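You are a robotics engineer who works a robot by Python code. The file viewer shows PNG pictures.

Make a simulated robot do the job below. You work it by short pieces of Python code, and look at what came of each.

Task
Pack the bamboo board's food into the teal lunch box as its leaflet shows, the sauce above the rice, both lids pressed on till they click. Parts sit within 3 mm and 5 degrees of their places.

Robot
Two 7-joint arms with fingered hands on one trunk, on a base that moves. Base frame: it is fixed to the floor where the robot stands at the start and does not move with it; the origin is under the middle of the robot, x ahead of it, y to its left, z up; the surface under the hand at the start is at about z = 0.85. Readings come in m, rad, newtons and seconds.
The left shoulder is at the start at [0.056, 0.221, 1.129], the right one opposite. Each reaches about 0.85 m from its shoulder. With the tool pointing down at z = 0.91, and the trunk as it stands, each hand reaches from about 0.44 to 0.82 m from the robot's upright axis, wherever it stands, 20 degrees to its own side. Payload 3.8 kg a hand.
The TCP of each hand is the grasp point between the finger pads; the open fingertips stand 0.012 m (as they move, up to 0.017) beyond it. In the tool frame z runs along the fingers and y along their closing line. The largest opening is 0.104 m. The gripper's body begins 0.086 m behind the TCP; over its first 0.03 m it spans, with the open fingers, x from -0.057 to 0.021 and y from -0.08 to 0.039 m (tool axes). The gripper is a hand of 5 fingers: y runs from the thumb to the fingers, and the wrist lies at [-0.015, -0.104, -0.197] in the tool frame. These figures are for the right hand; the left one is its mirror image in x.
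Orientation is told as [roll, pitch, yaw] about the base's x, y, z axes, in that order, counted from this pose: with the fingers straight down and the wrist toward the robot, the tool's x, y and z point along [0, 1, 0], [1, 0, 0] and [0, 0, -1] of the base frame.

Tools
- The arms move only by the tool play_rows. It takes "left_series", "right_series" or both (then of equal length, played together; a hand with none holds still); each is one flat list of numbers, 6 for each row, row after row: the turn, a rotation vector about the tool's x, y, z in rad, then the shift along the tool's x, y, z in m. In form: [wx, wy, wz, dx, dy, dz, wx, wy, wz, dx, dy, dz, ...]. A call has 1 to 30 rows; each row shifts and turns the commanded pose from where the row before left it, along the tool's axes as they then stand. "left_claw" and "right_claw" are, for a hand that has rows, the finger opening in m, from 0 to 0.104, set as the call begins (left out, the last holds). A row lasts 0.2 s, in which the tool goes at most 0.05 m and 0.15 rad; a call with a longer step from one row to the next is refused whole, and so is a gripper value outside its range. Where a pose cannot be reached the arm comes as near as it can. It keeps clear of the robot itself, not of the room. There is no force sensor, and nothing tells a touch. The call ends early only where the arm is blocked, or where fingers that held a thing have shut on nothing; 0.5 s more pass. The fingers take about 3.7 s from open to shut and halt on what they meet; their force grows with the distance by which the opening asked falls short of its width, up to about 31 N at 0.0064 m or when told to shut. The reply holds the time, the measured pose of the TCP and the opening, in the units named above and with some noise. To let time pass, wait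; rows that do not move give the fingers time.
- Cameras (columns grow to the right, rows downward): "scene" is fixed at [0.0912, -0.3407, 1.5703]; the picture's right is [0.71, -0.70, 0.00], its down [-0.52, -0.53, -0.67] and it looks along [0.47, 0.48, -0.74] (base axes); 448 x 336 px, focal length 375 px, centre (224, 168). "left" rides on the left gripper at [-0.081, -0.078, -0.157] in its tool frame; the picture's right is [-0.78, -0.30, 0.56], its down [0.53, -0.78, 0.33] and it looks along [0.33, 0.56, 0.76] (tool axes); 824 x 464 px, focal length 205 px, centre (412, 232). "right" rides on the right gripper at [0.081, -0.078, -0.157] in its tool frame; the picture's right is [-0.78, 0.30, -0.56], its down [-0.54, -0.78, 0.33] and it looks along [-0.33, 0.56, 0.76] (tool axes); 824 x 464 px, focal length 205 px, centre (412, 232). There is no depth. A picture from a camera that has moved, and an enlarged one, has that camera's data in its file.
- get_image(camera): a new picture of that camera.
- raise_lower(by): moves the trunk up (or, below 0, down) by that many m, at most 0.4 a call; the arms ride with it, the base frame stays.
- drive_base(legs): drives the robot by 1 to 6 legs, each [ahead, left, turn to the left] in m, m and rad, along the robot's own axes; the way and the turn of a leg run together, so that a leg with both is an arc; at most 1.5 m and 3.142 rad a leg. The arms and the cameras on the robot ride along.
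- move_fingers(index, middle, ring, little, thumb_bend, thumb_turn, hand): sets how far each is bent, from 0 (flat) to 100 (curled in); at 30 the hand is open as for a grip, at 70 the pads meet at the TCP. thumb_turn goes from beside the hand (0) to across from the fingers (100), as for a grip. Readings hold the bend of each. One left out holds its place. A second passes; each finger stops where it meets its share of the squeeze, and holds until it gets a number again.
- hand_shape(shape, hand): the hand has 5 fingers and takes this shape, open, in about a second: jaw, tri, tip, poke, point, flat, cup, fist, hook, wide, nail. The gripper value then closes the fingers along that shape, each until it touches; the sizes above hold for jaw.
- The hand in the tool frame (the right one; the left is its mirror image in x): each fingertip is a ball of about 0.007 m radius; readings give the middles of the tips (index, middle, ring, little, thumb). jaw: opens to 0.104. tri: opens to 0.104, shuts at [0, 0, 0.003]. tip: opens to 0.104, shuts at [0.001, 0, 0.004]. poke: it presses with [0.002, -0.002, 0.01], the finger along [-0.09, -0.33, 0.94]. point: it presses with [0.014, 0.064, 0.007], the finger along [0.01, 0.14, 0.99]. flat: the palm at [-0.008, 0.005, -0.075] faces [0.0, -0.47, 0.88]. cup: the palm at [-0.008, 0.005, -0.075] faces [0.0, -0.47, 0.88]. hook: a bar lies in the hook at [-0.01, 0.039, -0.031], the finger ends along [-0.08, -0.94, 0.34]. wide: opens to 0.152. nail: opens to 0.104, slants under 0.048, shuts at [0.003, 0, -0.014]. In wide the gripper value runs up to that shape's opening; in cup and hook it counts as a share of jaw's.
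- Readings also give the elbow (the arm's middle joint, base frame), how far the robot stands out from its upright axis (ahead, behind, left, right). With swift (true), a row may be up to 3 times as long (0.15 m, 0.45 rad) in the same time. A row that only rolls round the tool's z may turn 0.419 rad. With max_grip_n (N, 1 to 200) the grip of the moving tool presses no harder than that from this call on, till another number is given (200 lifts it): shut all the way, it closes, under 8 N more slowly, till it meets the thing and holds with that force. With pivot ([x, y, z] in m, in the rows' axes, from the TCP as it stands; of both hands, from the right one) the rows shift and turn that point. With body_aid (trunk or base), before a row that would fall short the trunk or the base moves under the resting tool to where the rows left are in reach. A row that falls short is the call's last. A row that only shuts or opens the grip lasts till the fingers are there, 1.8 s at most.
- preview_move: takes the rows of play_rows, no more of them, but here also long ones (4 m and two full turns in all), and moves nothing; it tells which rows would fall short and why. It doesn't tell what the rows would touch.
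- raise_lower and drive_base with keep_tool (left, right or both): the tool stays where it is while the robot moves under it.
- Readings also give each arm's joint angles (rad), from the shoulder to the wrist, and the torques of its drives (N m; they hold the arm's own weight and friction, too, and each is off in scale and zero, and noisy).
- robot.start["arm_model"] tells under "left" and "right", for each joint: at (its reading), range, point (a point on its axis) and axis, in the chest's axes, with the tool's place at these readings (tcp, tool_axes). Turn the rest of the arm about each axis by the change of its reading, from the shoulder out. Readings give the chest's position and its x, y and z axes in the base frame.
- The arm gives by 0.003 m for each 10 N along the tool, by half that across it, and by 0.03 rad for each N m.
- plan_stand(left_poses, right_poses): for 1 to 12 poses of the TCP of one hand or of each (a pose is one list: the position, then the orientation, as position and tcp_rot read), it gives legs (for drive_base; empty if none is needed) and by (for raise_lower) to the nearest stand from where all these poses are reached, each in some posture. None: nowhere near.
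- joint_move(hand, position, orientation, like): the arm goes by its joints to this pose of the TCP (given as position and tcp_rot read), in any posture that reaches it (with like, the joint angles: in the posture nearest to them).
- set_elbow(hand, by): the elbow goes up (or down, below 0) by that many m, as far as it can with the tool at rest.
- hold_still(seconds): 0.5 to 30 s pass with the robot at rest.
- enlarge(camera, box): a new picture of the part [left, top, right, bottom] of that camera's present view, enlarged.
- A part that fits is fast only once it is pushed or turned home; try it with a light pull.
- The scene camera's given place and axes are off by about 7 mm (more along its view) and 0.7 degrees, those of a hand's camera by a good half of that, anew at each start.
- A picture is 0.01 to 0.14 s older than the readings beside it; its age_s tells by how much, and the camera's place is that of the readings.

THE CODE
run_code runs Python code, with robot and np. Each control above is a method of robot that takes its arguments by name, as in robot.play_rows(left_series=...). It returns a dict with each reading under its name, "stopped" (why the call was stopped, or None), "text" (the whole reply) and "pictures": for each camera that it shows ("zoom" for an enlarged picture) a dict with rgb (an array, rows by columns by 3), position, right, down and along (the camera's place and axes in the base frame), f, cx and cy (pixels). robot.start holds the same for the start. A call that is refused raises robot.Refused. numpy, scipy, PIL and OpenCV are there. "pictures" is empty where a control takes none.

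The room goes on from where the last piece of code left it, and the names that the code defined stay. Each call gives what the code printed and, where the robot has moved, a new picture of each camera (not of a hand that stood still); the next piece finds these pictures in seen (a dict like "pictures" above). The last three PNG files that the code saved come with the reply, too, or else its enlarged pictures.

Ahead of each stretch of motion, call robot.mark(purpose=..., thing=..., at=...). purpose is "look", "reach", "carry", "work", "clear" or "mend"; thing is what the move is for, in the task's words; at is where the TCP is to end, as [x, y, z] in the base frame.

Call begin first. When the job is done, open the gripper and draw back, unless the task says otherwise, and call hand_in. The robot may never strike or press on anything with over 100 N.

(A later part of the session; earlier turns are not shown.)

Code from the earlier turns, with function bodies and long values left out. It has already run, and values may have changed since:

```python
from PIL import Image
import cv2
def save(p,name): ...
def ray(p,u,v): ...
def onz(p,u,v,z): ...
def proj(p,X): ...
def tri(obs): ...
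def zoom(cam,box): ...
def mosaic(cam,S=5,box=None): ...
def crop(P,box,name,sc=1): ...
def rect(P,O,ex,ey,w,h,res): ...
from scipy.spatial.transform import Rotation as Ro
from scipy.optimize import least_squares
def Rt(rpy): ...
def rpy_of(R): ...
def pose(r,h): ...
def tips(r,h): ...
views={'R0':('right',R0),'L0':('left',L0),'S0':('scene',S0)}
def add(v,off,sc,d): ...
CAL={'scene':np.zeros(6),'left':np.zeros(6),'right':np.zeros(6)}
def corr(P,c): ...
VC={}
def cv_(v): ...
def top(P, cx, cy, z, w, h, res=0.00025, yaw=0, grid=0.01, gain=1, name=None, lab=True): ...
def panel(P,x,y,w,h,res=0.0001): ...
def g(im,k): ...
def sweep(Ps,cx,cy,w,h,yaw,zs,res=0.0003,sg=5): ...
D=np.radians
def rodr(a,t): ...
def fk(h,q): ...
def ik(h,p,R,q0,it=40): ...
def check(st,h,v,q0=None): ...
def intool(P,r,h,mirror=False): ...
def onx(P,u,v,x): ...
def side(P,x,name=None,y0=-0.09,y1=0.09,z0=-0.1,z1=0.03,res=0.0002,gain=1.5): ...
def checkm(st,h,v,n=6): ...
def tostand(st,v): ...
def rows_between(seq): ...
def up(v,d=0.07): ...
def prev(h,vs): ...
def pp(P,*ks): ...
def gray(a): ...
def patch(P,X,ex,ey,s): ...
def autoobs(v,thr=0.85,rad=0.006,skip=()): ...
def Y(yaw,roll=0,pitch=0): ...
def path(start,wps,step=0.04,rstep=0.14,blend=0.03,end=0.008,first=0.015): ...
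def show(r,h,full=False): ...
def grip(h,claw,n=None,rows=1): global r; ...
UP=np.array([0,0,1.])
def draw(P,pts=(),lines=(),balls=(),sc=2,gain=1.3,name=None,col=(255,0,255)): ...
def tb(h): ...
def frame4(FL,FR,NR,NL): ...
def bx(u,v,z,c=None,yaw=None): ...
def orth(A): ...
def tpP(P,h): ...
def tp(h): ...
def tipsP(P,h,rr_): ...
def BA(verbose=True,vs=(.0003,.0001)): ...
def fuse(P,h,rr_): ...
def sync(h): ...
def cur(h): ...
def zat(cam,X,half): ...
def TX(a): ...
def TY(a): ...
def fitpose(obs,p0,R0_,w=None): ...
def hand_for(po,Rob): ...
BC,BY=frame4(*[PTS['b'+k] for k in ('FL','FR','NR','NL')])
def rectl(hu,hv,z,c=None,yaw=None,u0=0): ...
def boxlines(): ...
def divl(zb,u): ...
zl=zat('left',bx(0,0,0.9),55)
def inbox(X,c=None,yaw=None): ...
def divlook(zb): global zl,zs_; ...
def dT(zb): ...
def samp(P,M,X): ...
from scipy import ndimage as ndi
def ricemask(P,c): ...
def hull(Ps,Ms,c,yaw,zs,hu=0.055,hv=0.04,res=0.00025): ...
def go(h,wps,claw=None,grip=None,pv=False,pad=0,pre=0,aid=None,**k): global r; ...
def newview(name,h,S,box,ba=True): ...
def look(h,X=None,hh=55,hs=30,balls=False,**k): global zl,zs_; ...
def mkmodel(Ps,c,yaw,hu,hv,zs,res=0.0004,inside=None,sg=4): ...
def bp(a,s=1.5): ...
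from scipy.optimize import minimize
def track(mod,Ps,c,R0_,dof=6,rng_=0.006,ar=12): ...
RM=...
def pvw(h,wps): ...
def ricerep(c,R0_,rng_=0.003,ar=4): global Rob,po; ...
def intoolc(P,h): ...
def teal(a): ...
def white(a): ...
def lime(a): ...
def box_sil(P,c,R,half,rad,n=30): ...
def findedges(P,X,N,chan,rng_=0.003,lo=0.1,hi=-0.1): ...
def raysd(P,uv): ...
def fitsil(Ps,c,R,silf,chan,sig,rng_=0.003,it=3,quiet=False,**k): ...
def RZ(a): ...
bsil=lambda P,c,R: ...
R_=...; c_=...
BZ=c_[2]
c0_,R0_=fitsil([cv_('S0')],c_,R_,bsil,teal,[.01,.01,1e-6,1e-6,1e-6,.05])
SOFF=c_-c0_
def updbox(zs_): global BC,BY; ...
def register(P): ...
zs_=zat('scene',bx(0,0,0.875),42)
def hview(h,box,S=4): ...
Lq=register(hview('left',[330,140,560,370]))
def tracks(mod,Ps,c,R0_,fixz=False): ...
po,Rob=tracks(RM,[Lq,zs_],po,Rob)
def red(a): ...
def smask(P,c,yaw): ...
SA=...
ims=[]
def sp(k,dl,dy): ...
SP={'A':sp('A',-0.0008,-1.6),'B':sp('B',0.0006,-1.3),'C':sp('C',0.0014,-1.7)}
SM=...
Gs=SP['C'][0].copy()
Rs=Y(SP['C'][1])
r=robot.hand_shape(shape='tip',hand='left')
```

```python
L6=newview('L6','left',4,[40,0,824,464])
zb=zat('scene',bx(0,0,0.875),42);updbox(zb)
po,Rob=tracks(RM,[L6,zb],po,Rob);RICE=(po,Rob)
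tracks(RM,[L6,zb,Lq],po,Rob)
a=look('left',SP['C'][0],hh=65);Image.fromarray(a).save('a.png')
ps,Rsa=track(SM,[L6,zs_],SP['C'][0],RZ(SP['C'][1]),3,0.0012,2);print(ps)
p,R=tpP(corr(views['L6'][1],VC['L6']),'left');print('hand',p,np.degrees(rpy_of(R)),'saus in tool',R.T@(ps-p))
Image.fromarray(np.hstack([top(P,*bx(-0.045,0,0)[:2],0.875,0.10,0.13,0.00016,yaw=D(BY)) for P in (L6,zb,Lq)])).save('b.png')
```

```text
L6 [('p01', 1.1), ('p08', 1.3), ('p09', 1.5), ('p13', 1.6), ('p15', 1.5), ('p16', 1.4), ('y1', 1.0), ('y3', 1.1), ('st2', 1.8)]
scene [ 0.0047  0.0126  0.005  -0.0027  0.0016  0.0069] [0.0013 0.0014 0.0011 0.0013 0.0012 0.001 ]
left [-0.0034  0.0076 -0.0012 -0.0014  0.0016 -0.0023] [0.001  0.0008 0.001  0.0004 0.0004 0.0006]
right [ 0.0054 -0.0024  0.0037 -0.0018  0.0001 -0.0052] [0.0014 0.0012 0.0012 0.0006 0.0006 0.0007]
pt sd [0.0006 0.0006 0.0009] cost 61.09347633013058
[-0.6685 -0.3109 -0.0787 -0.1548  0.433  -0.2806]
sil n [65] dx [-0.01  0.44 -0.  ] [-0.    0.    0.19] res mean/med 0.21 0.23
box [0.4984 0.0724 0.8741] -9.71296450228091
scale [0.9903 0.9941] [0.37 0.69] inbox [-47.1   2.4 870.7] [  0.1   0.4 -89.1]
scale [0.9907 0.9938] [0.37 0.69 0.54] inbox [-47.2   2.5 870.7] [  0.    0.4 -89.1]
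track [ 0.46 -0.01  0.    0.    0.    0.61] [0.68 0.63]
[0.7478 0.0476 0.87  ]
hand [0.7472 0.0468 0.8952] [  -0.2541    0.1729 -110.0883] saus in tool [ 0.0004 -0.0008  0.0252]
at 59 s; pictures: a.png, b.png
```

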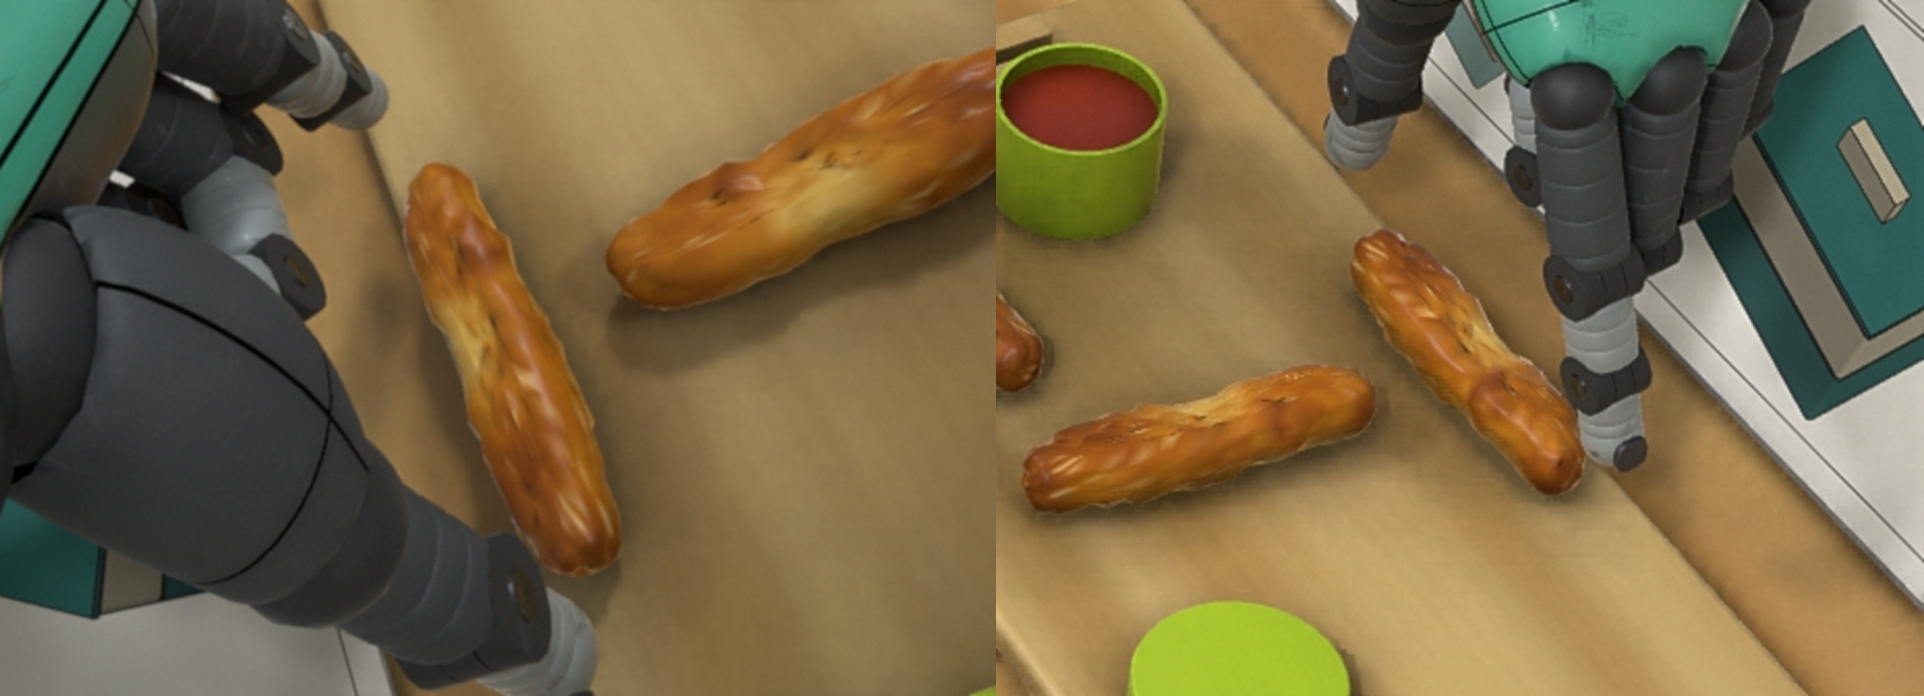

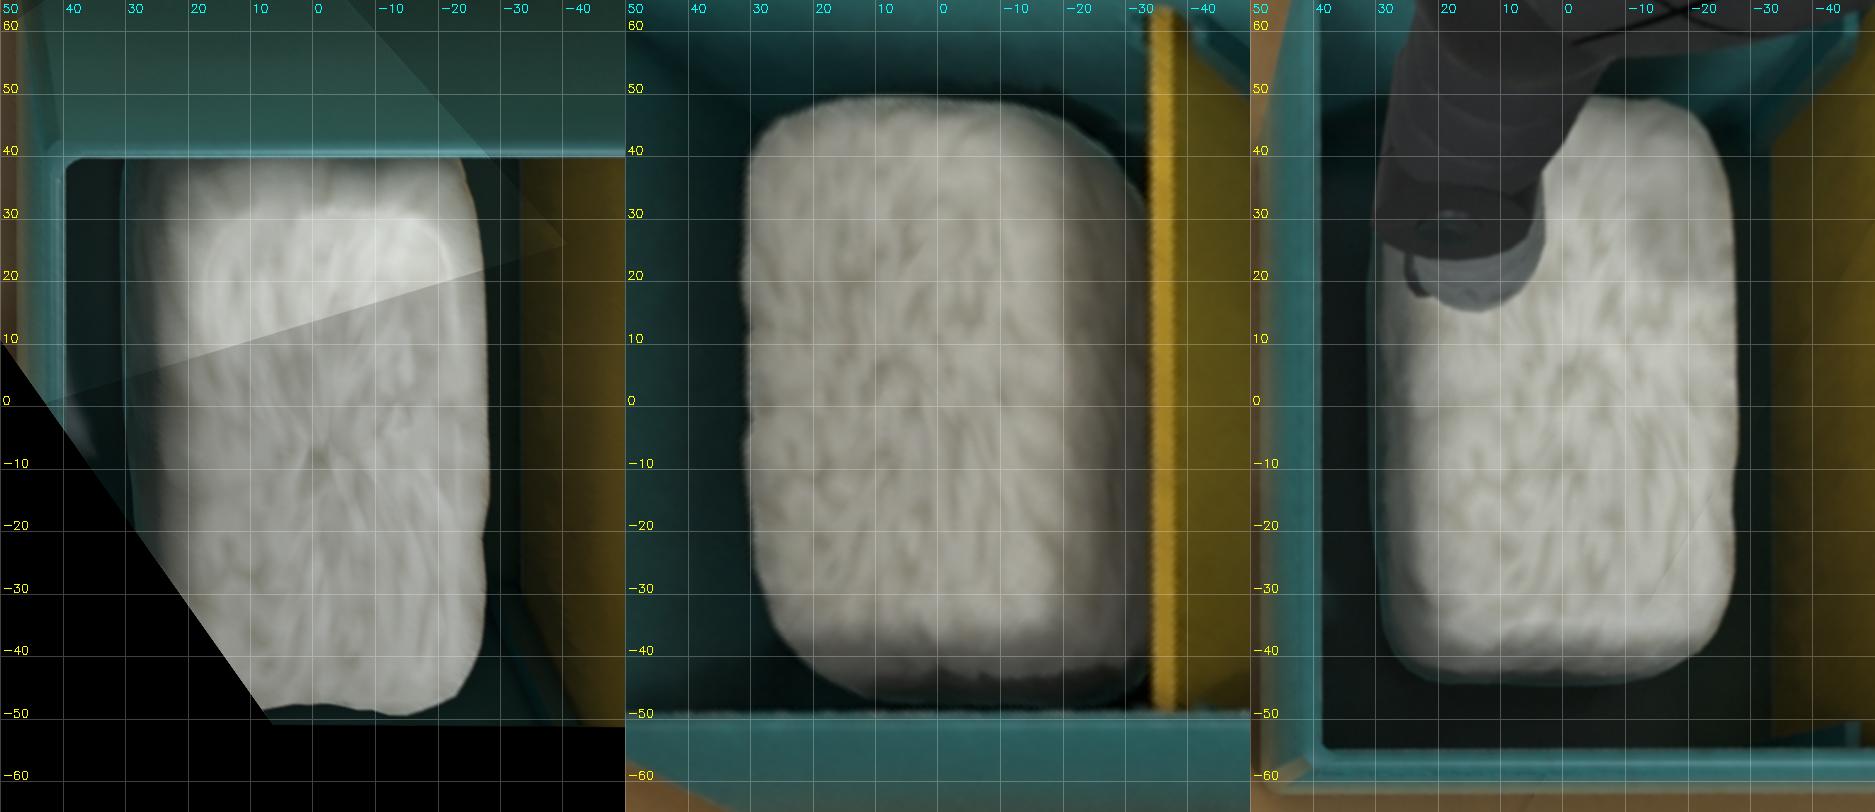

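```python
Gs=np.array([0.7478,0.0476,0.8808]);Rs=Y(-109.0)
go('left',[(Gs,Rs)],claw=0.09,step=0.008,end=0.003,first=0.008)
grip('left',0.0,3,rows=2)
def srep(c,R0_,dof=6,rng_=0.0024,ar=4):
    global ps,Rsa
    ps,Rsa=track(SM,[zl,zs_],c,R0_,dof,rng_,ar);p,R=cur('left')
    print(ps,Ro.from_matrix(Rsa).as_euler('xyz',degrees=True),[(Rsa.T@(p+R@x-ps)*1000).round(1) for x in np.array(r['left_fingertips'])[[0,4]]])
a=look('left',hh=70);Image.fromarray(a).save('a.png');srep(ps,Rsa)
```

```text
t 60.6 stop None left [0.7501 0.0468 0.8797] [   0.06    0.06 -108.98] w 0.0897 bend [35.0, 93.0, 95.0, 96.0, 35.0, 98.0]
  q [1.363, 0.311, -0.705, 0.707, 1.398, -1.557, -1.297] tq [17.92, 1.52, 5.31, 5.7, 0.76, -0.01, 0.06] chest [0.108, 0.1453, 1.1353]
  tips [[0.0005, 0.0521, 0.0047], [0.0091, -0.0043, -0.0471], [0.0249, -0.0071, -0.0554], [0.0355, -0.0079, -0.0622], [0.0, -0.0521, 0.0029]]
  rows 4 err mm [ 1.7 -1.1 -1. ] [-0.02 -0.07 -0.  ]
t 62.2 stop None left [0.7481 0.046  0.881 ] [   0.06    0.06 -109.03] w 0.0768 bend [41.0, 97.0, 98.0, 100.0, 40.0, 99.0]
  q [1.361, 0.312, -0.705, 0.714, 1.398, -1.559, -1.293] tq [17.37, 0.71, 4.9, 5.62, 0.6, -0.05, 0.03] chest [0.1077, 0.1452, 1.1353]
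  tips [[-0.0001, 0.0426, 0.0042], [0.0088, -0.0037, -0.0535], [0.025, -0.0056, -0.0608], [0.036, -0.0076, -0.066], [0.0004, -0.0458, 0.003]]
track [-2.06  2.08  0.52  0.05 -0.64  0.78] [0.59 0.57]
[0.7457 0.0496 0.8705] [   0.587     0.2518 -108.3146] [array([44.5,  2.3,  5.9]), array([-43.9,   3.9,   6.7])]
at 62 s; pictures: scene, left, a.png
```

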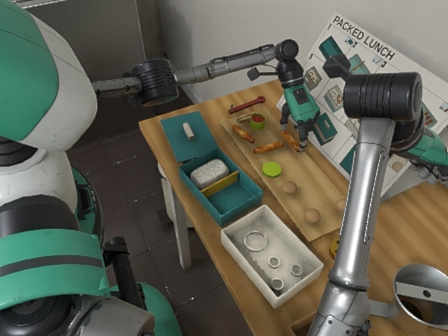

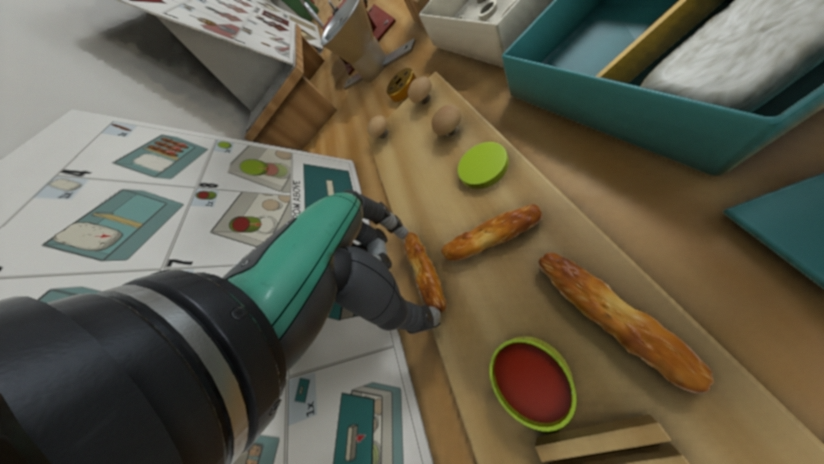

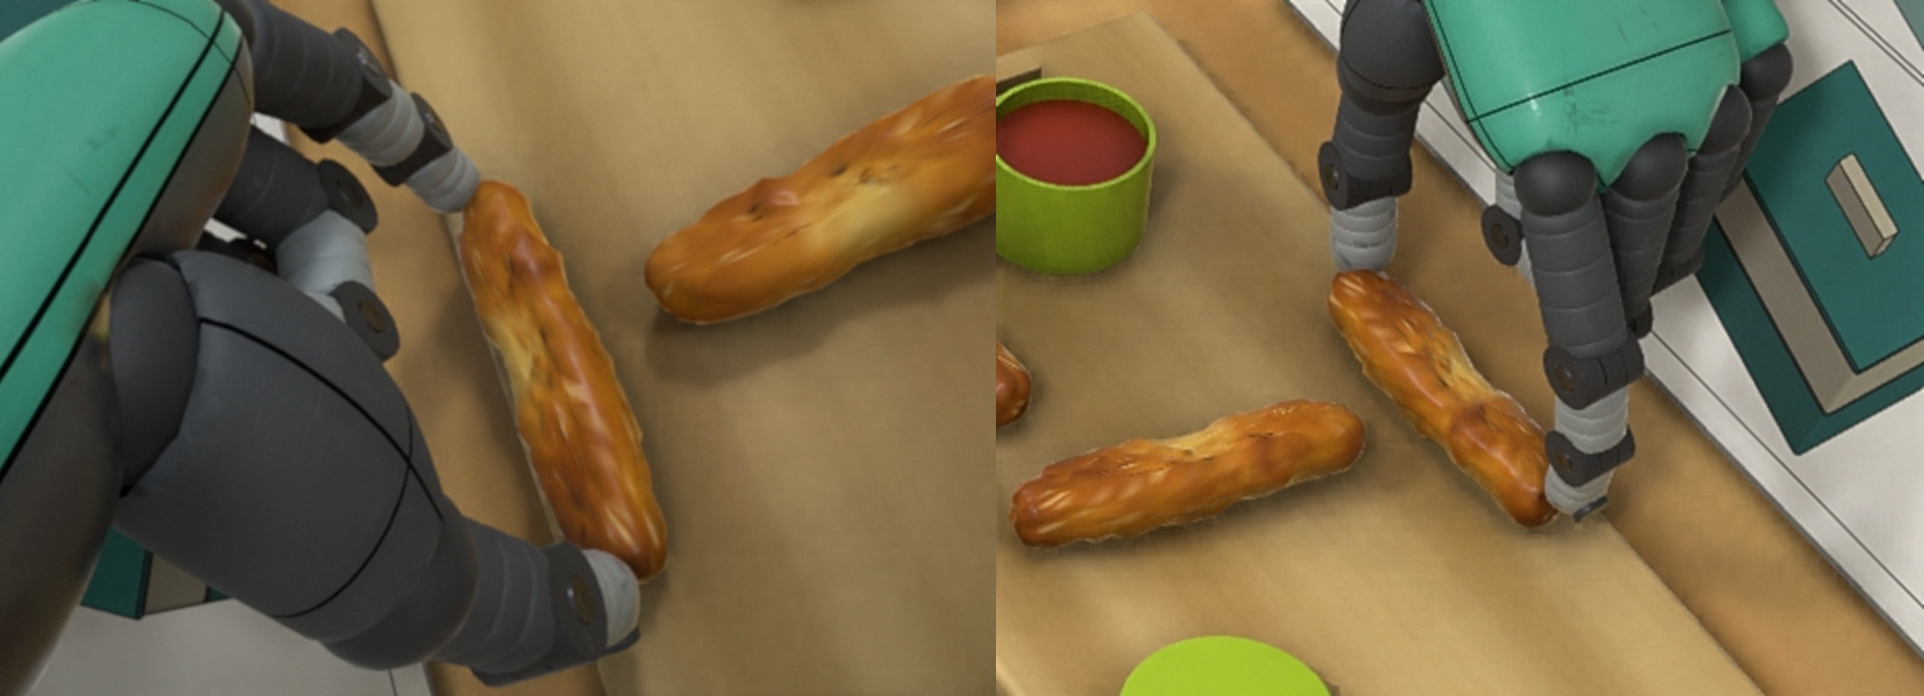

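```python
robot.mark(purpose='carry',thing='sausage',at=list(bx(0.071,0,0.873)))
go('left',[(Gs+UP*0.02,Rs)],step=0.008,first=0.004,end=0.008)
b=look('left',hh=70);Image.fromarray(np.vstack([a,b])).save('a.png');srep(ps+UP*0.02,Rsa)
```

```text
t 63.6 stop stopped in row 4 (left hand): the held thing left the tool; the commanded pose is now the measured one left [0.7485 0.0463 0.8993] [   0.06    0.06 -109.03] w 0.0551 bend [50.0, 93.0, 95.0, 96.0, 46.0, 100.0]
  q [1.382, 0.319, -0.696, 0.737, 1.398, -1.588, -1.264] tq [18.02, 0.92, 5.69, 6.16, 0.79, -0.06, 0.08] chest [0.108, 0.1451, 1.1352]
  tips [[0.0002, 0.0316, 0.0035], [0.0092, -0.0047, -0.0481], [0.025, -0.0064, -0.0557], [0.0366, -0.0079, -0.0617], [0.0004, -0.0355, 0.003]]
  rows 4 err mm [ 0.4 -1.1 -1.6] [ 0.02 -0.06 -0.  ]
track [2.04 3.04 0.03 1.7  3.86 0.59] [0.16 0.14]
[0.7478 0.0527 0.8905] [  -3.6117    0.6754 -107.7596] [array([37.2,  1.5,  5.6]), array([-29.9,   3.2,   5.5])]
at 65 s; pictures: scene, left, a.png
```

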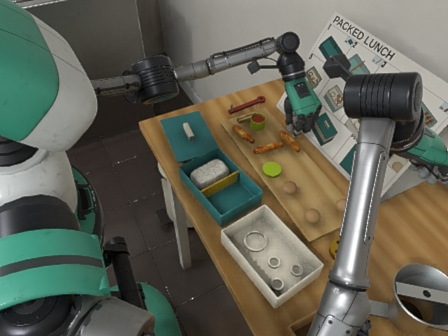

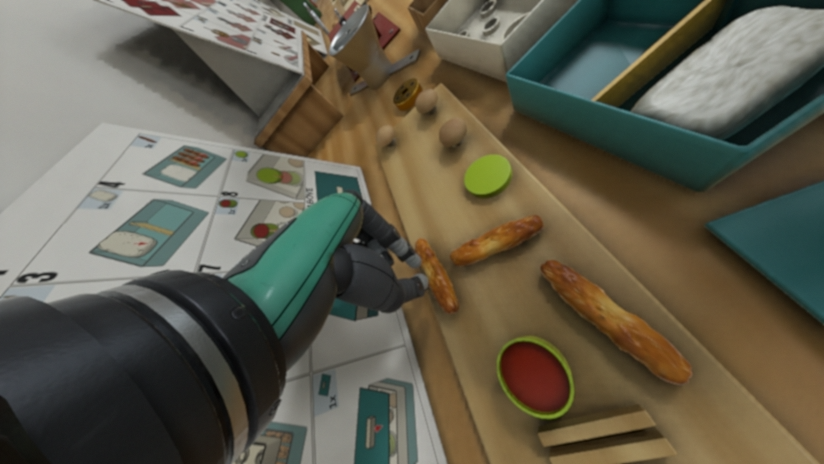

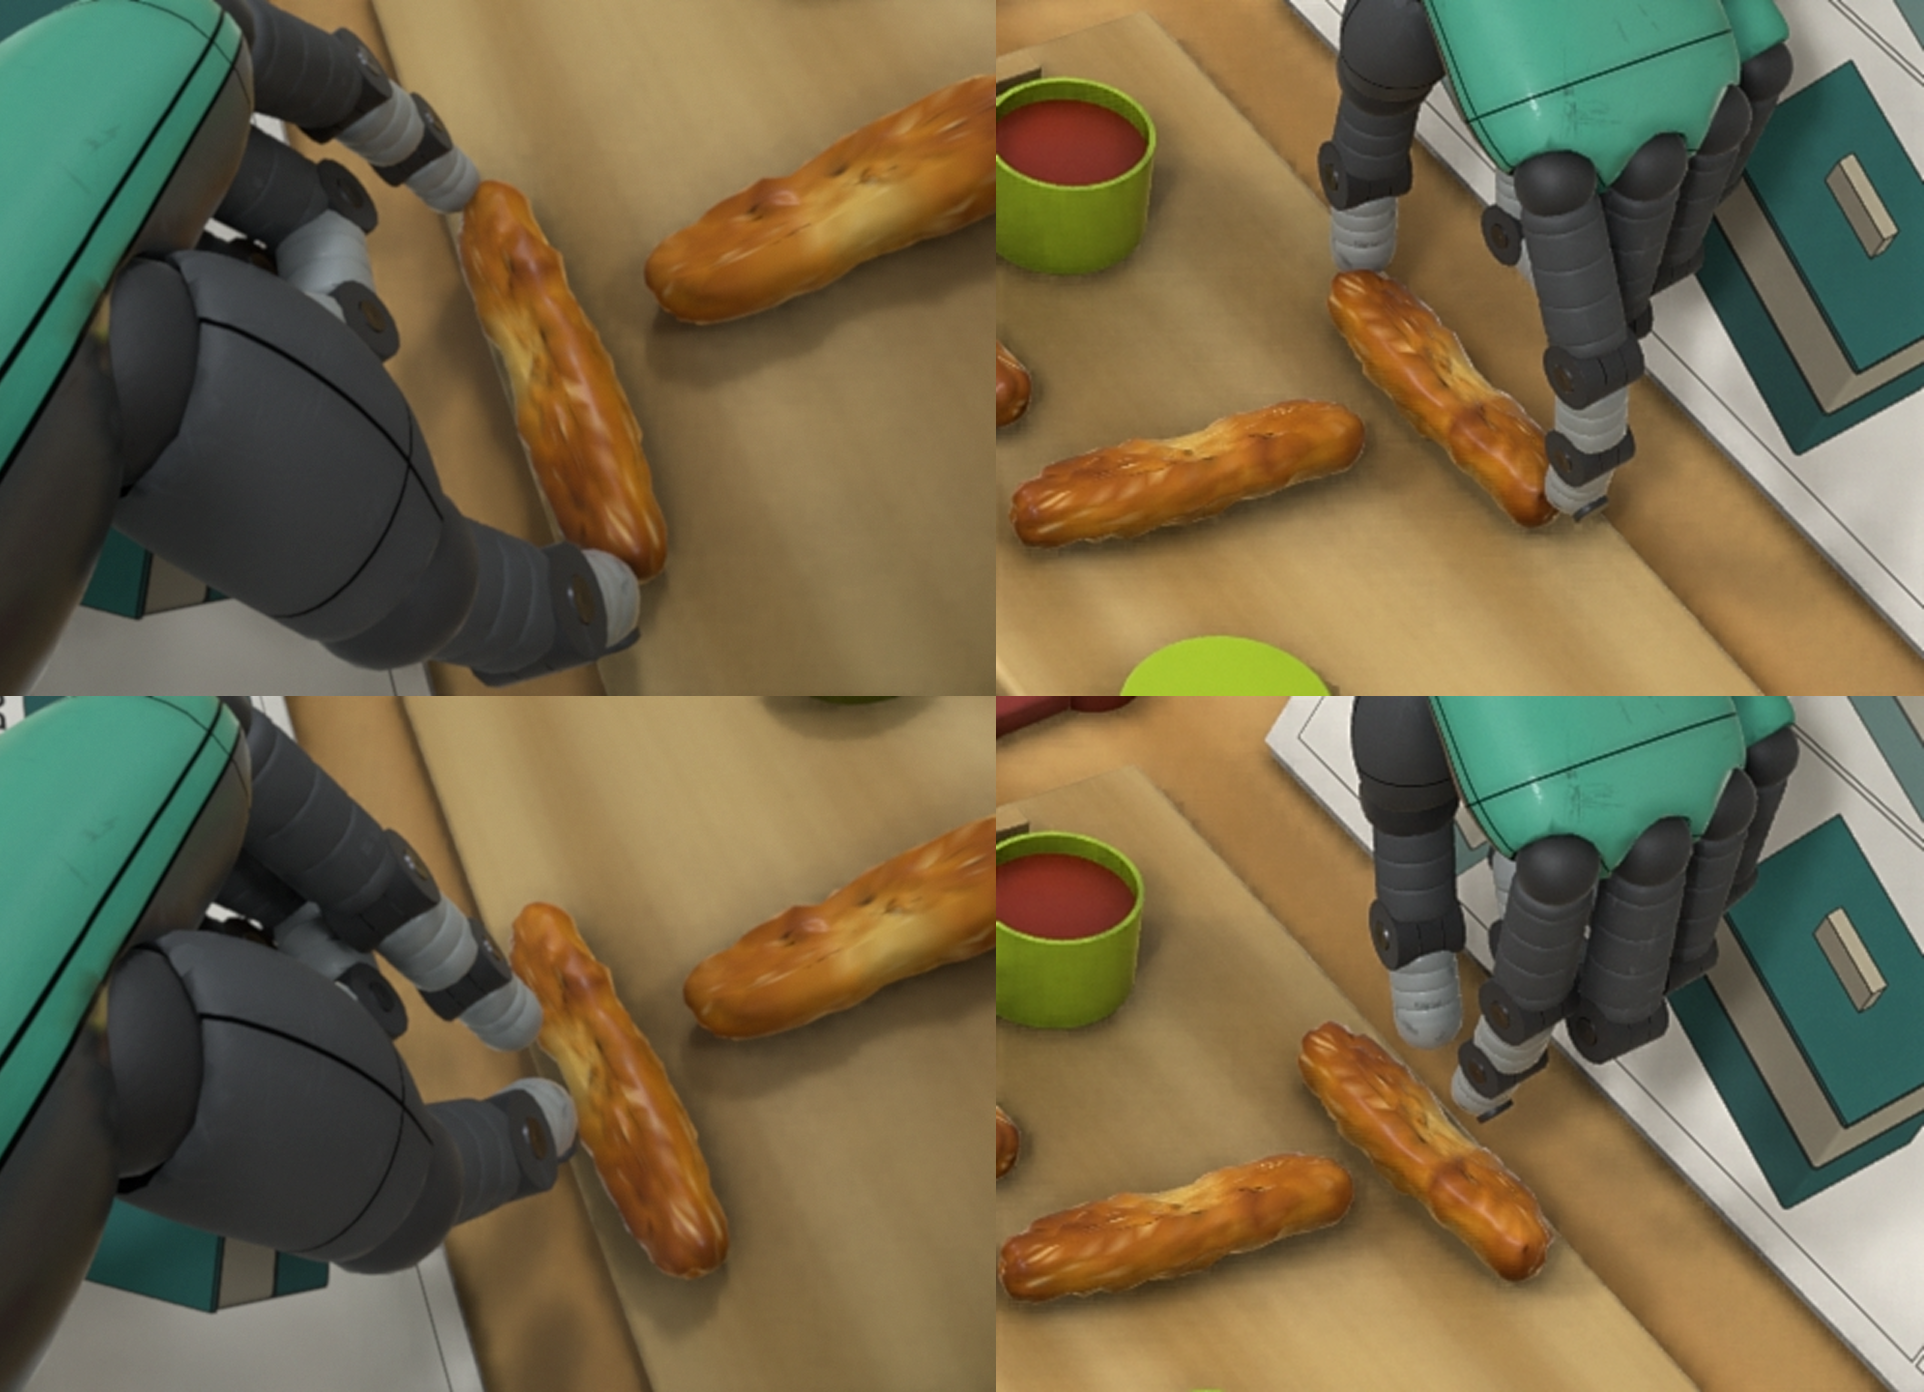

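```python
ps,Rsa=track(SM,[zl,zs_],np.array([0.746,0.048,0.87]),RZ(-108),6,0.0036,4);print(ps,Ro.from_matrix(Rsa).as_euler('xyz',degrees=True))
def yawof(R): return np.degrees(np.arctan2(R[1,0],R[0,0]))
Gs=np.array([ps[0],ps[1],0.8762]);Rs=Y(yawof(Rsa))
robot.mark(purpose='mend',thing='sausage',at=list(Gs))
go('left',[(Gs+UP*0.018,Rs)],claw=0.092,pre=1,pad=2,step=0.002,end=0.003,first=0.004)
if r['left_gripper_width']<0.089: grip('left',0.092)
go('left',[(Gs,Rs)],step=0.006,end=0.003,first=0.005)
a=look('left',hh=70);Image.fromarray(a).save('a.png');srep(ps,Rsa)
```

```text
track [-1.83  3.29  0.02 -0.47 -0.41  2.37] [0.65 0.64]
[0.7442 0.0513 0.87  ] [   0.5243   -0.3317 -105.6347]
t 68.0 stop None left [0.7449 0.05   0.8961] [   0.17    0.11 -106.  ] w 0.094 bend [33.0, 93.0, 95.0, 96.0, 35.0, 98.0]
  q [1.33, 0.361, -0.686, 0.841, 1.391, -1.56, -1.182] tq [17.87, 1.37, 6.44, 6.0, 0.71, 0.01, 0.0] chest [0.108, 0.1451, 1.1353]
  tips [[0.0006, 0.0529, 0.0045], [0.0092, -0.0047, -0.0481], [0.025, -0.0064, -0.0557], [0.0366, -0.0079, -0.0617], [0.0002, -0.0545, 0.0029]]
  rows 8 err mm [ 0.3 -1.   0.5] [-0.   -0.16 -0.38]
t 69.0 stop None left [0.7455 0.0503 0.8762] [   0.06    0.06 -105.54] w 0.094 bend [33.0, 93.0, 95.0, 96.0, 35.0, 98.0]
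  q [1.302, 0.358, -0.686, 0.831, 1.382, -1.532, -1.199] tq [17.41, 0.44, 5.91, 5.81, 0.73, 0.17, 0.03] chest [0.108, 0.1452, 1.1353]
  tips [[0.0006, 0.0529, 0.0045], [0.0092, -0.0047, -0.0481], [0.025, -0.0064, -0.0557], [0.0366, -0.0079, -0.0617], [0.0002, -0.0545, 0.0029]]
  rows 4 err mm [ 1.8 -1.1 -0.5] [ 0.05 -0.09  0.11]
track [ 0.09 -0.49  0.19 -0.79  0.33 -0.58] [0.62 0.57]
[0.7443 0.0508 0.8702] [   0.418    -1.179  -106.2155] [array([53.1,  3. , -0.1]), array([-54.3,   1.4,   3.8])]
at 69 s; pictures: scene, left, a.png
```

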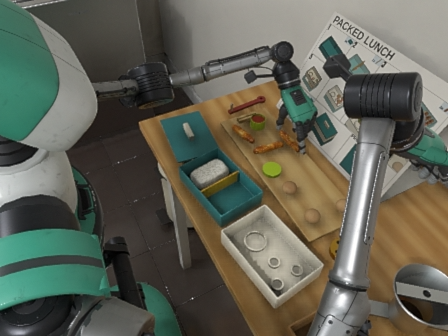

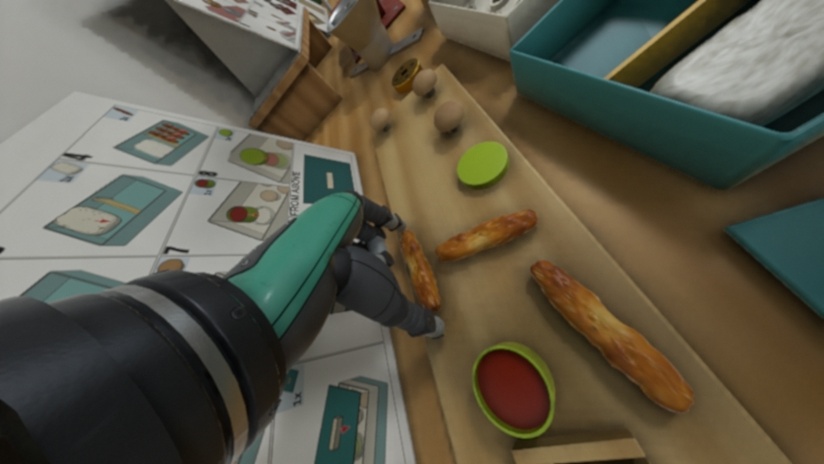

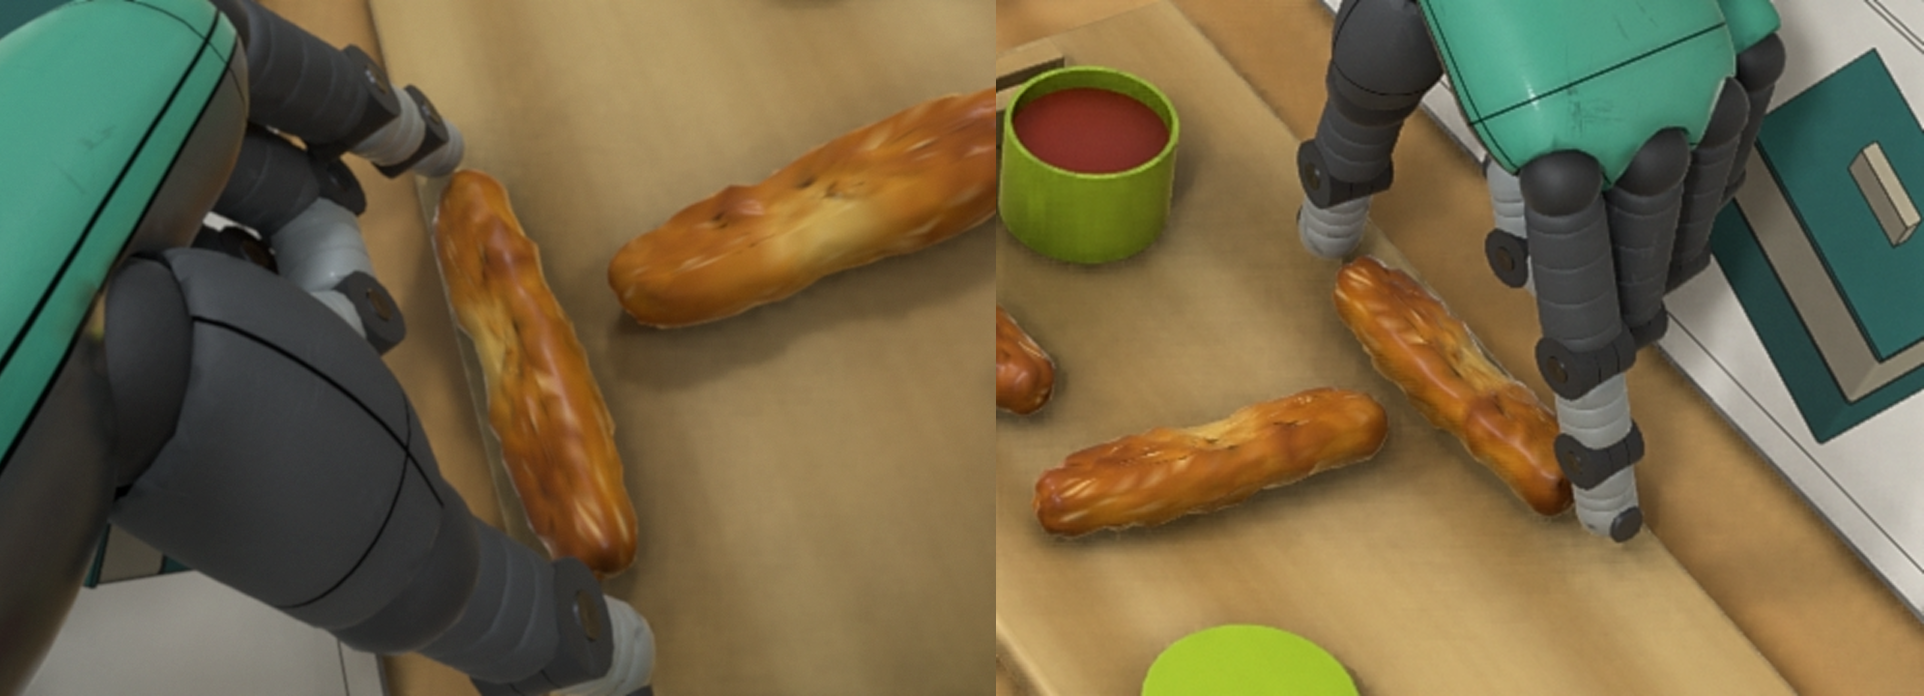

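```python
Gs=Gs-Rsa[:,1]*0.0019+UP*0.0004;Rs=Y(-106.1)
go('left',[(Gs,Rs)],step=0.002,end=0.003,first=0.004)
look('left',hh=70);srep(ps,RZ(yawof(Rsa)),3,0.0012,2)
grip('left',0.0,3,rows=2)
a=look('left',hh=70);Image.fromarray(a).save('a.png');srep(ps,Rsa)
```

```text
t 69.6 stop None left [0.7442 0.0517 0.8758] [  -0.06    0.06 -106.17] w 0.094 bend [33.0, 93.0, 95.0, 96.0, 35.0, 98.0]
  q [1.299, 0.358, -0.686, 0.836, 1.384, -1.536, -1.203] tq [17.73, 1.54, 6.08, 6.38, 0.72, 0.1, 0.05] chest [0.108, 0.1451, 1.1353]
  tips [[0.0006, 0.0529, 0.0045], [0.0092, -0.0047, -0.0481], [0.025, -0.0064, -0.0557], [0.0366, -0.0079, -0.0617], [0.0002, -0.0545, 0.0029]]
  rows 1 err mm [ 1.1 -0.9 -0.6] [ 0.05 -0.02  0.01]
track [-0.3   0.42  0.    0.    0.    0.66] [0.63 0.56]
[0.744  0.0512 0.8702] [   0.        0.     -105.5541] [array([53.3, -0.3,  1.2]), array([-54.1,   0.3,   2.9])]
t 71.2 stop None left [0.7444 0.0519 0.8757] [  -0.06    0.06 -106.05] w 0.0784 bend [38.0, 97.0, 98.0, 99.0, 40.0, 99.0]
  q [1.3, 0.36, -0.686, 0.836, 1.384, -1.536, -1.203] tq [18.11, 0.79, 6.28, 5.89, 0.71, 0.08, 0.01] chest [0.108, 0.1451, 1.1353]
  tips [[-0.0005, 0.0484, 0.0042], [0.0092, -0.0039, -0.0526], [0.0256, -0.0067, -0.0601], [0.0365, -0.007, -0.0666], [0.0004, -0.0477, 0.003]]
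track [ 0.03 -0.93  0.78 -0.97 -1.49 -0.03] [0.64 0.54]
[0.744  0.0503 0.871 ] [   1.6936   -0.5375 -105.5944] [array([47.7, -1.3,  0.2]), array([-48.4,   0.3,   2.4])]
at 71 s; pictures: scene, left, a.png
```

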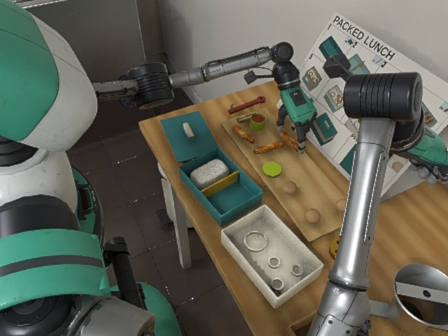

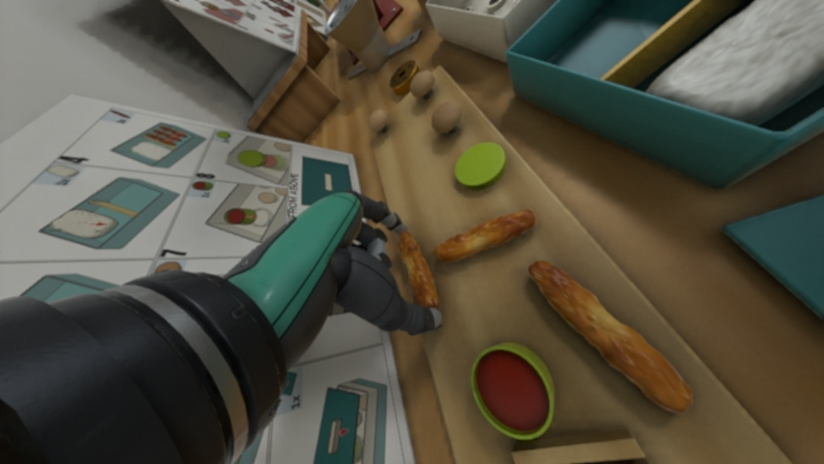

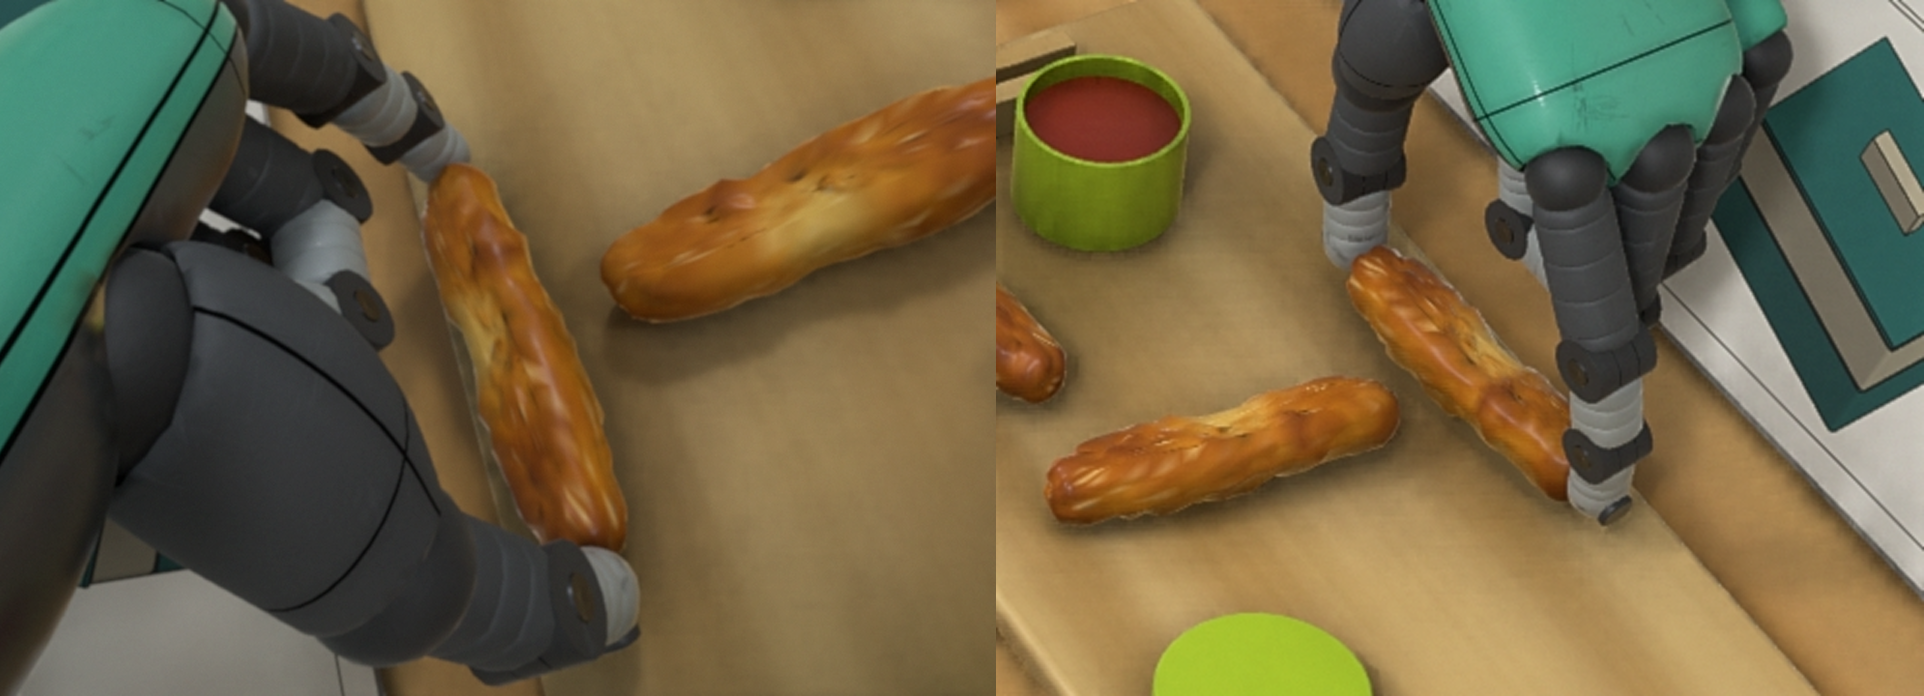

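```python
robot.mark(purpose='carry',thing='sausage',at=list(bx(0.071,0,0.869)))
go('left',[(Gs+UP*0.025,Rs)],step=0.012,first=0.005,end=0.015)
b=look('left',hh=70);Image.fromarray(np.vstack([a,b])).save('a.png');srep(ps+UP*0.025,Rsa)
```

```text
t 72.3 stop None left [0.7438 0.0519 0.9031] [  -0.06    0.06 -106.05] w 0.0783 bend [38.0, 97.0, 98.0, 100.0, 40.0, 99.0]
  q [1.333, 0.365, -0.675, 0.857, 1.388, -1.576, -1.168] tq [18.2, 1.04, 6.3, 5.69, 0.73, 0.0, 0.09] chest [0.1079, 0.1452, 1.1353]
  tips [[-0.0005, 0.0484, 0.0042], [0.0092, -0.0039, -0.0526], [0.0256, -0.0067, -0.0601], [0.0365, -0.007, -0.0666], [0.0004, -0.0477, 0.003]]
  rows 4 err mm [ 0.9 -0.4  1.4] [ 0.07 -0.02  0.04]
track [-0.27 -0.04  1.74 -0.63 -0.46 -0.39] [0.6  0.57]
[0.7437 0.0502 0.8977] [   2.309    -1.0228 -105.992 ] [array([47.4, -1.3,  0.2]), array([-48.6,  -0.2,   3.2])]
at 72 s; pictures: scene, left, a.png
```

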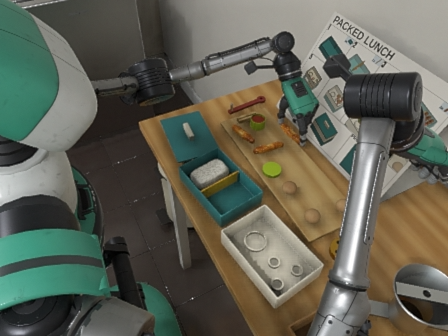

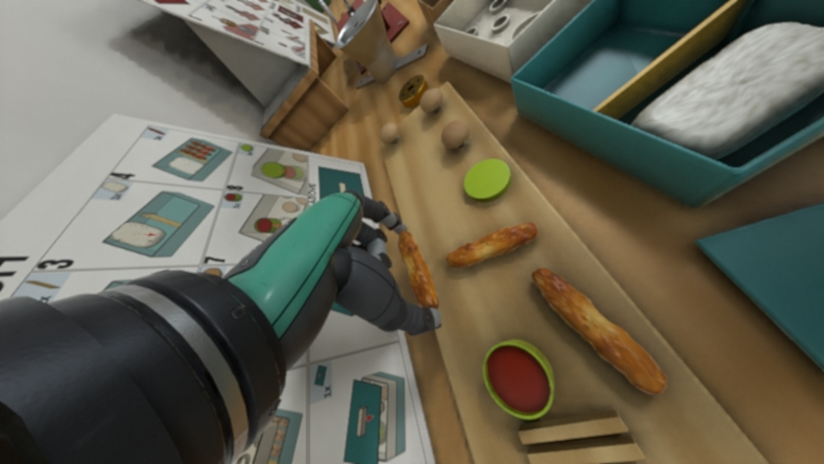

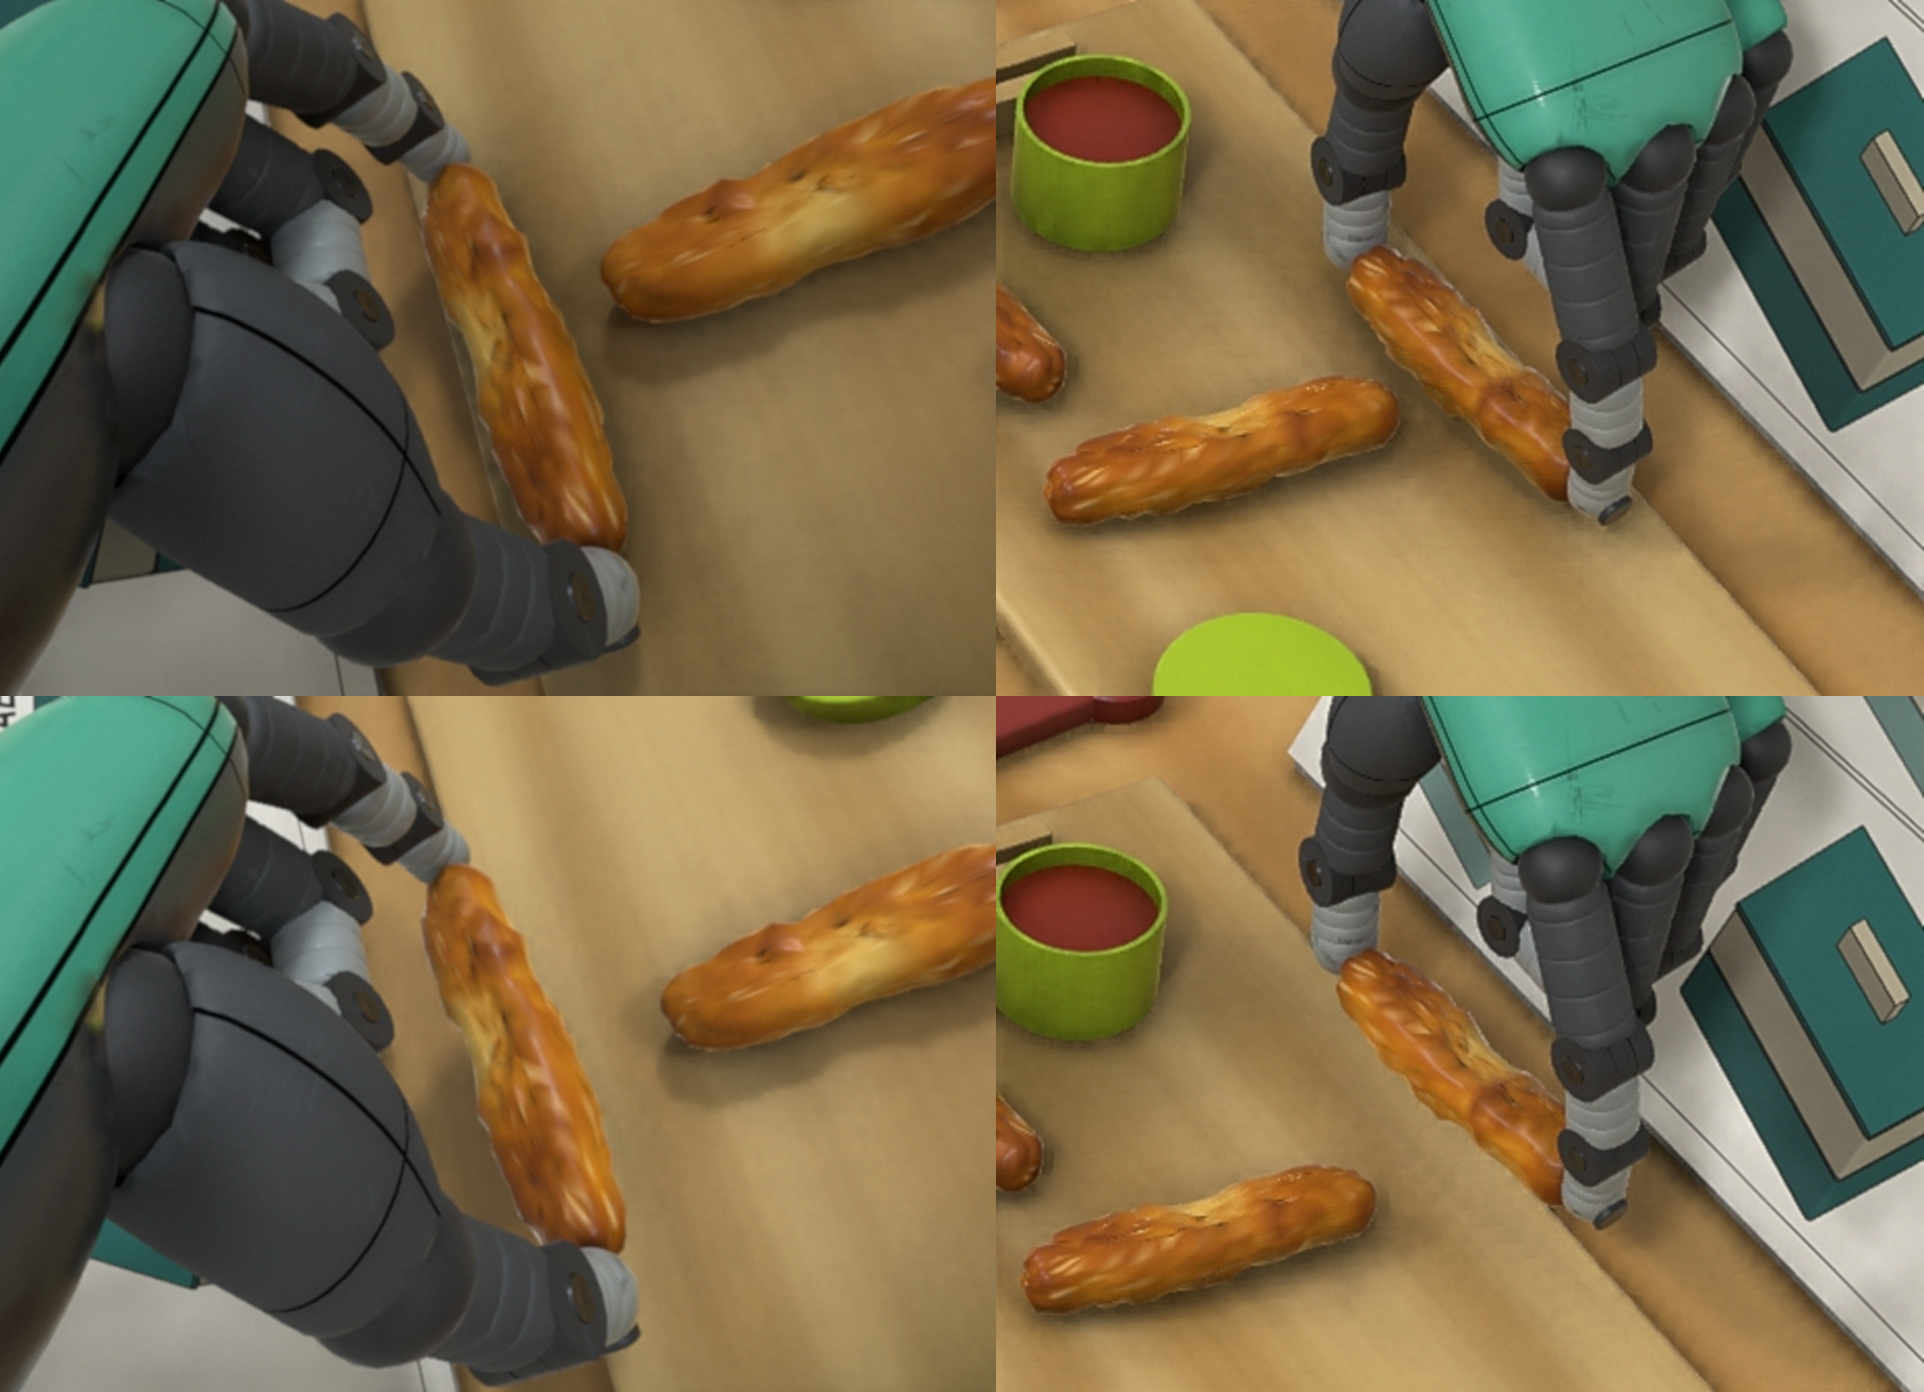

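```python
RS=Y(BY)
go('left',[(Gs*0.85+bx(0.0705,0,Gs[2])*0.15+UP*0.05,Y(-92)),(bx(0.0705,0,0.928),RS),(bx(0.0705,0,0.910),RS)],step=0.03,first=0.015,end=0.004,blend=0.012,rstep=0.13)
def boxlook(X,hh=80):
    global zl,zs_
    zs_=zat('scene',bx(0.02,0,0.885),42);zl=register(hview('left',[300,100,620,464],4))
    u,v=proj(zl,X).astype(int);a=draw(zl,lines=boxlines()[:1],sc=1)[max(0,v-380):max(0,v-380)+760,max(0,u-400):u+400]
    b=draw(zs_,lines=boxlines()[:1],sc=760/336);Image.fromarray(np.hstack([a,b])).save('a.png')
    p,R=tpP(corr(zl,-CAL['left']),'left');print('hand by cam',inbox(p).round(1),np.degrees(rpy_of(R))-[0,0,BY],'by reading',inbox(cur('left')[0]).round(1))
    print('tips',[inbox(p+R@x).round(1) for x in np.array(r['left_fingertips'])[[0,4]]])
    return p,R
p,R=boxlook(cur('left')[0]);srep(bx(0.0705,0,0.904),RZ(BY));print(inbox(ps))
```

```text
t 76.2 stop None left [0.4879 0.0015 0.9096] [-0.06 -0.06 -9.8 ] w 0.0784 bend [38.0, 97.0, 98.0, 100.0, 40.0, 99.0]
  q [1.351, 0.452, -1.325, 2.182, 0.656, -1.955, 1.66] tq [12.17, -0.44, 8.41, 2.9, -0.65, -0.23, 0.02] chest [0.1094, 0.1447, 1.1355]
  tips [[-0.0005, 0.0484, 0.0042], [0.0092, -0.0039, -0.0526], [0.0256, -0.0067, -0.0601], [0.0365, -0.007, -0.0666], [0.0004, -0.0477, 0.003]]
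  rows 17 err mm [ 1.  -1.4 -0.1] [-0.   -0.05 -0.05]
sil n [28] dx [0.16 2.19 0.08] [-0.04 -0.01  0.12] res mean/med -0.01 0.12
hand by cam [ 73.9   1.3 909.8] [ 0.0398 -0.0348 -0.1668] by reading [ 71.7   1.2 909.9]
tips [array([ 74.5,  49.7, 905.6]), array([ 73.4, -46.4, 906.8])]
track [-0.89 -4.72  4.86  1.44  2.08  2.  ] [0.64 0.6 ]
[ 0.4856 -0.0018  0.9089] [ 1.109   2.2785 -7.6923] [array([49.9,  1.3, -1.1]), array([-46.1,   5.6,  -3.9])]
[ 75.2984  -0.0811 908.8601]
at 76 s; pictures: scene, left, a.png
```

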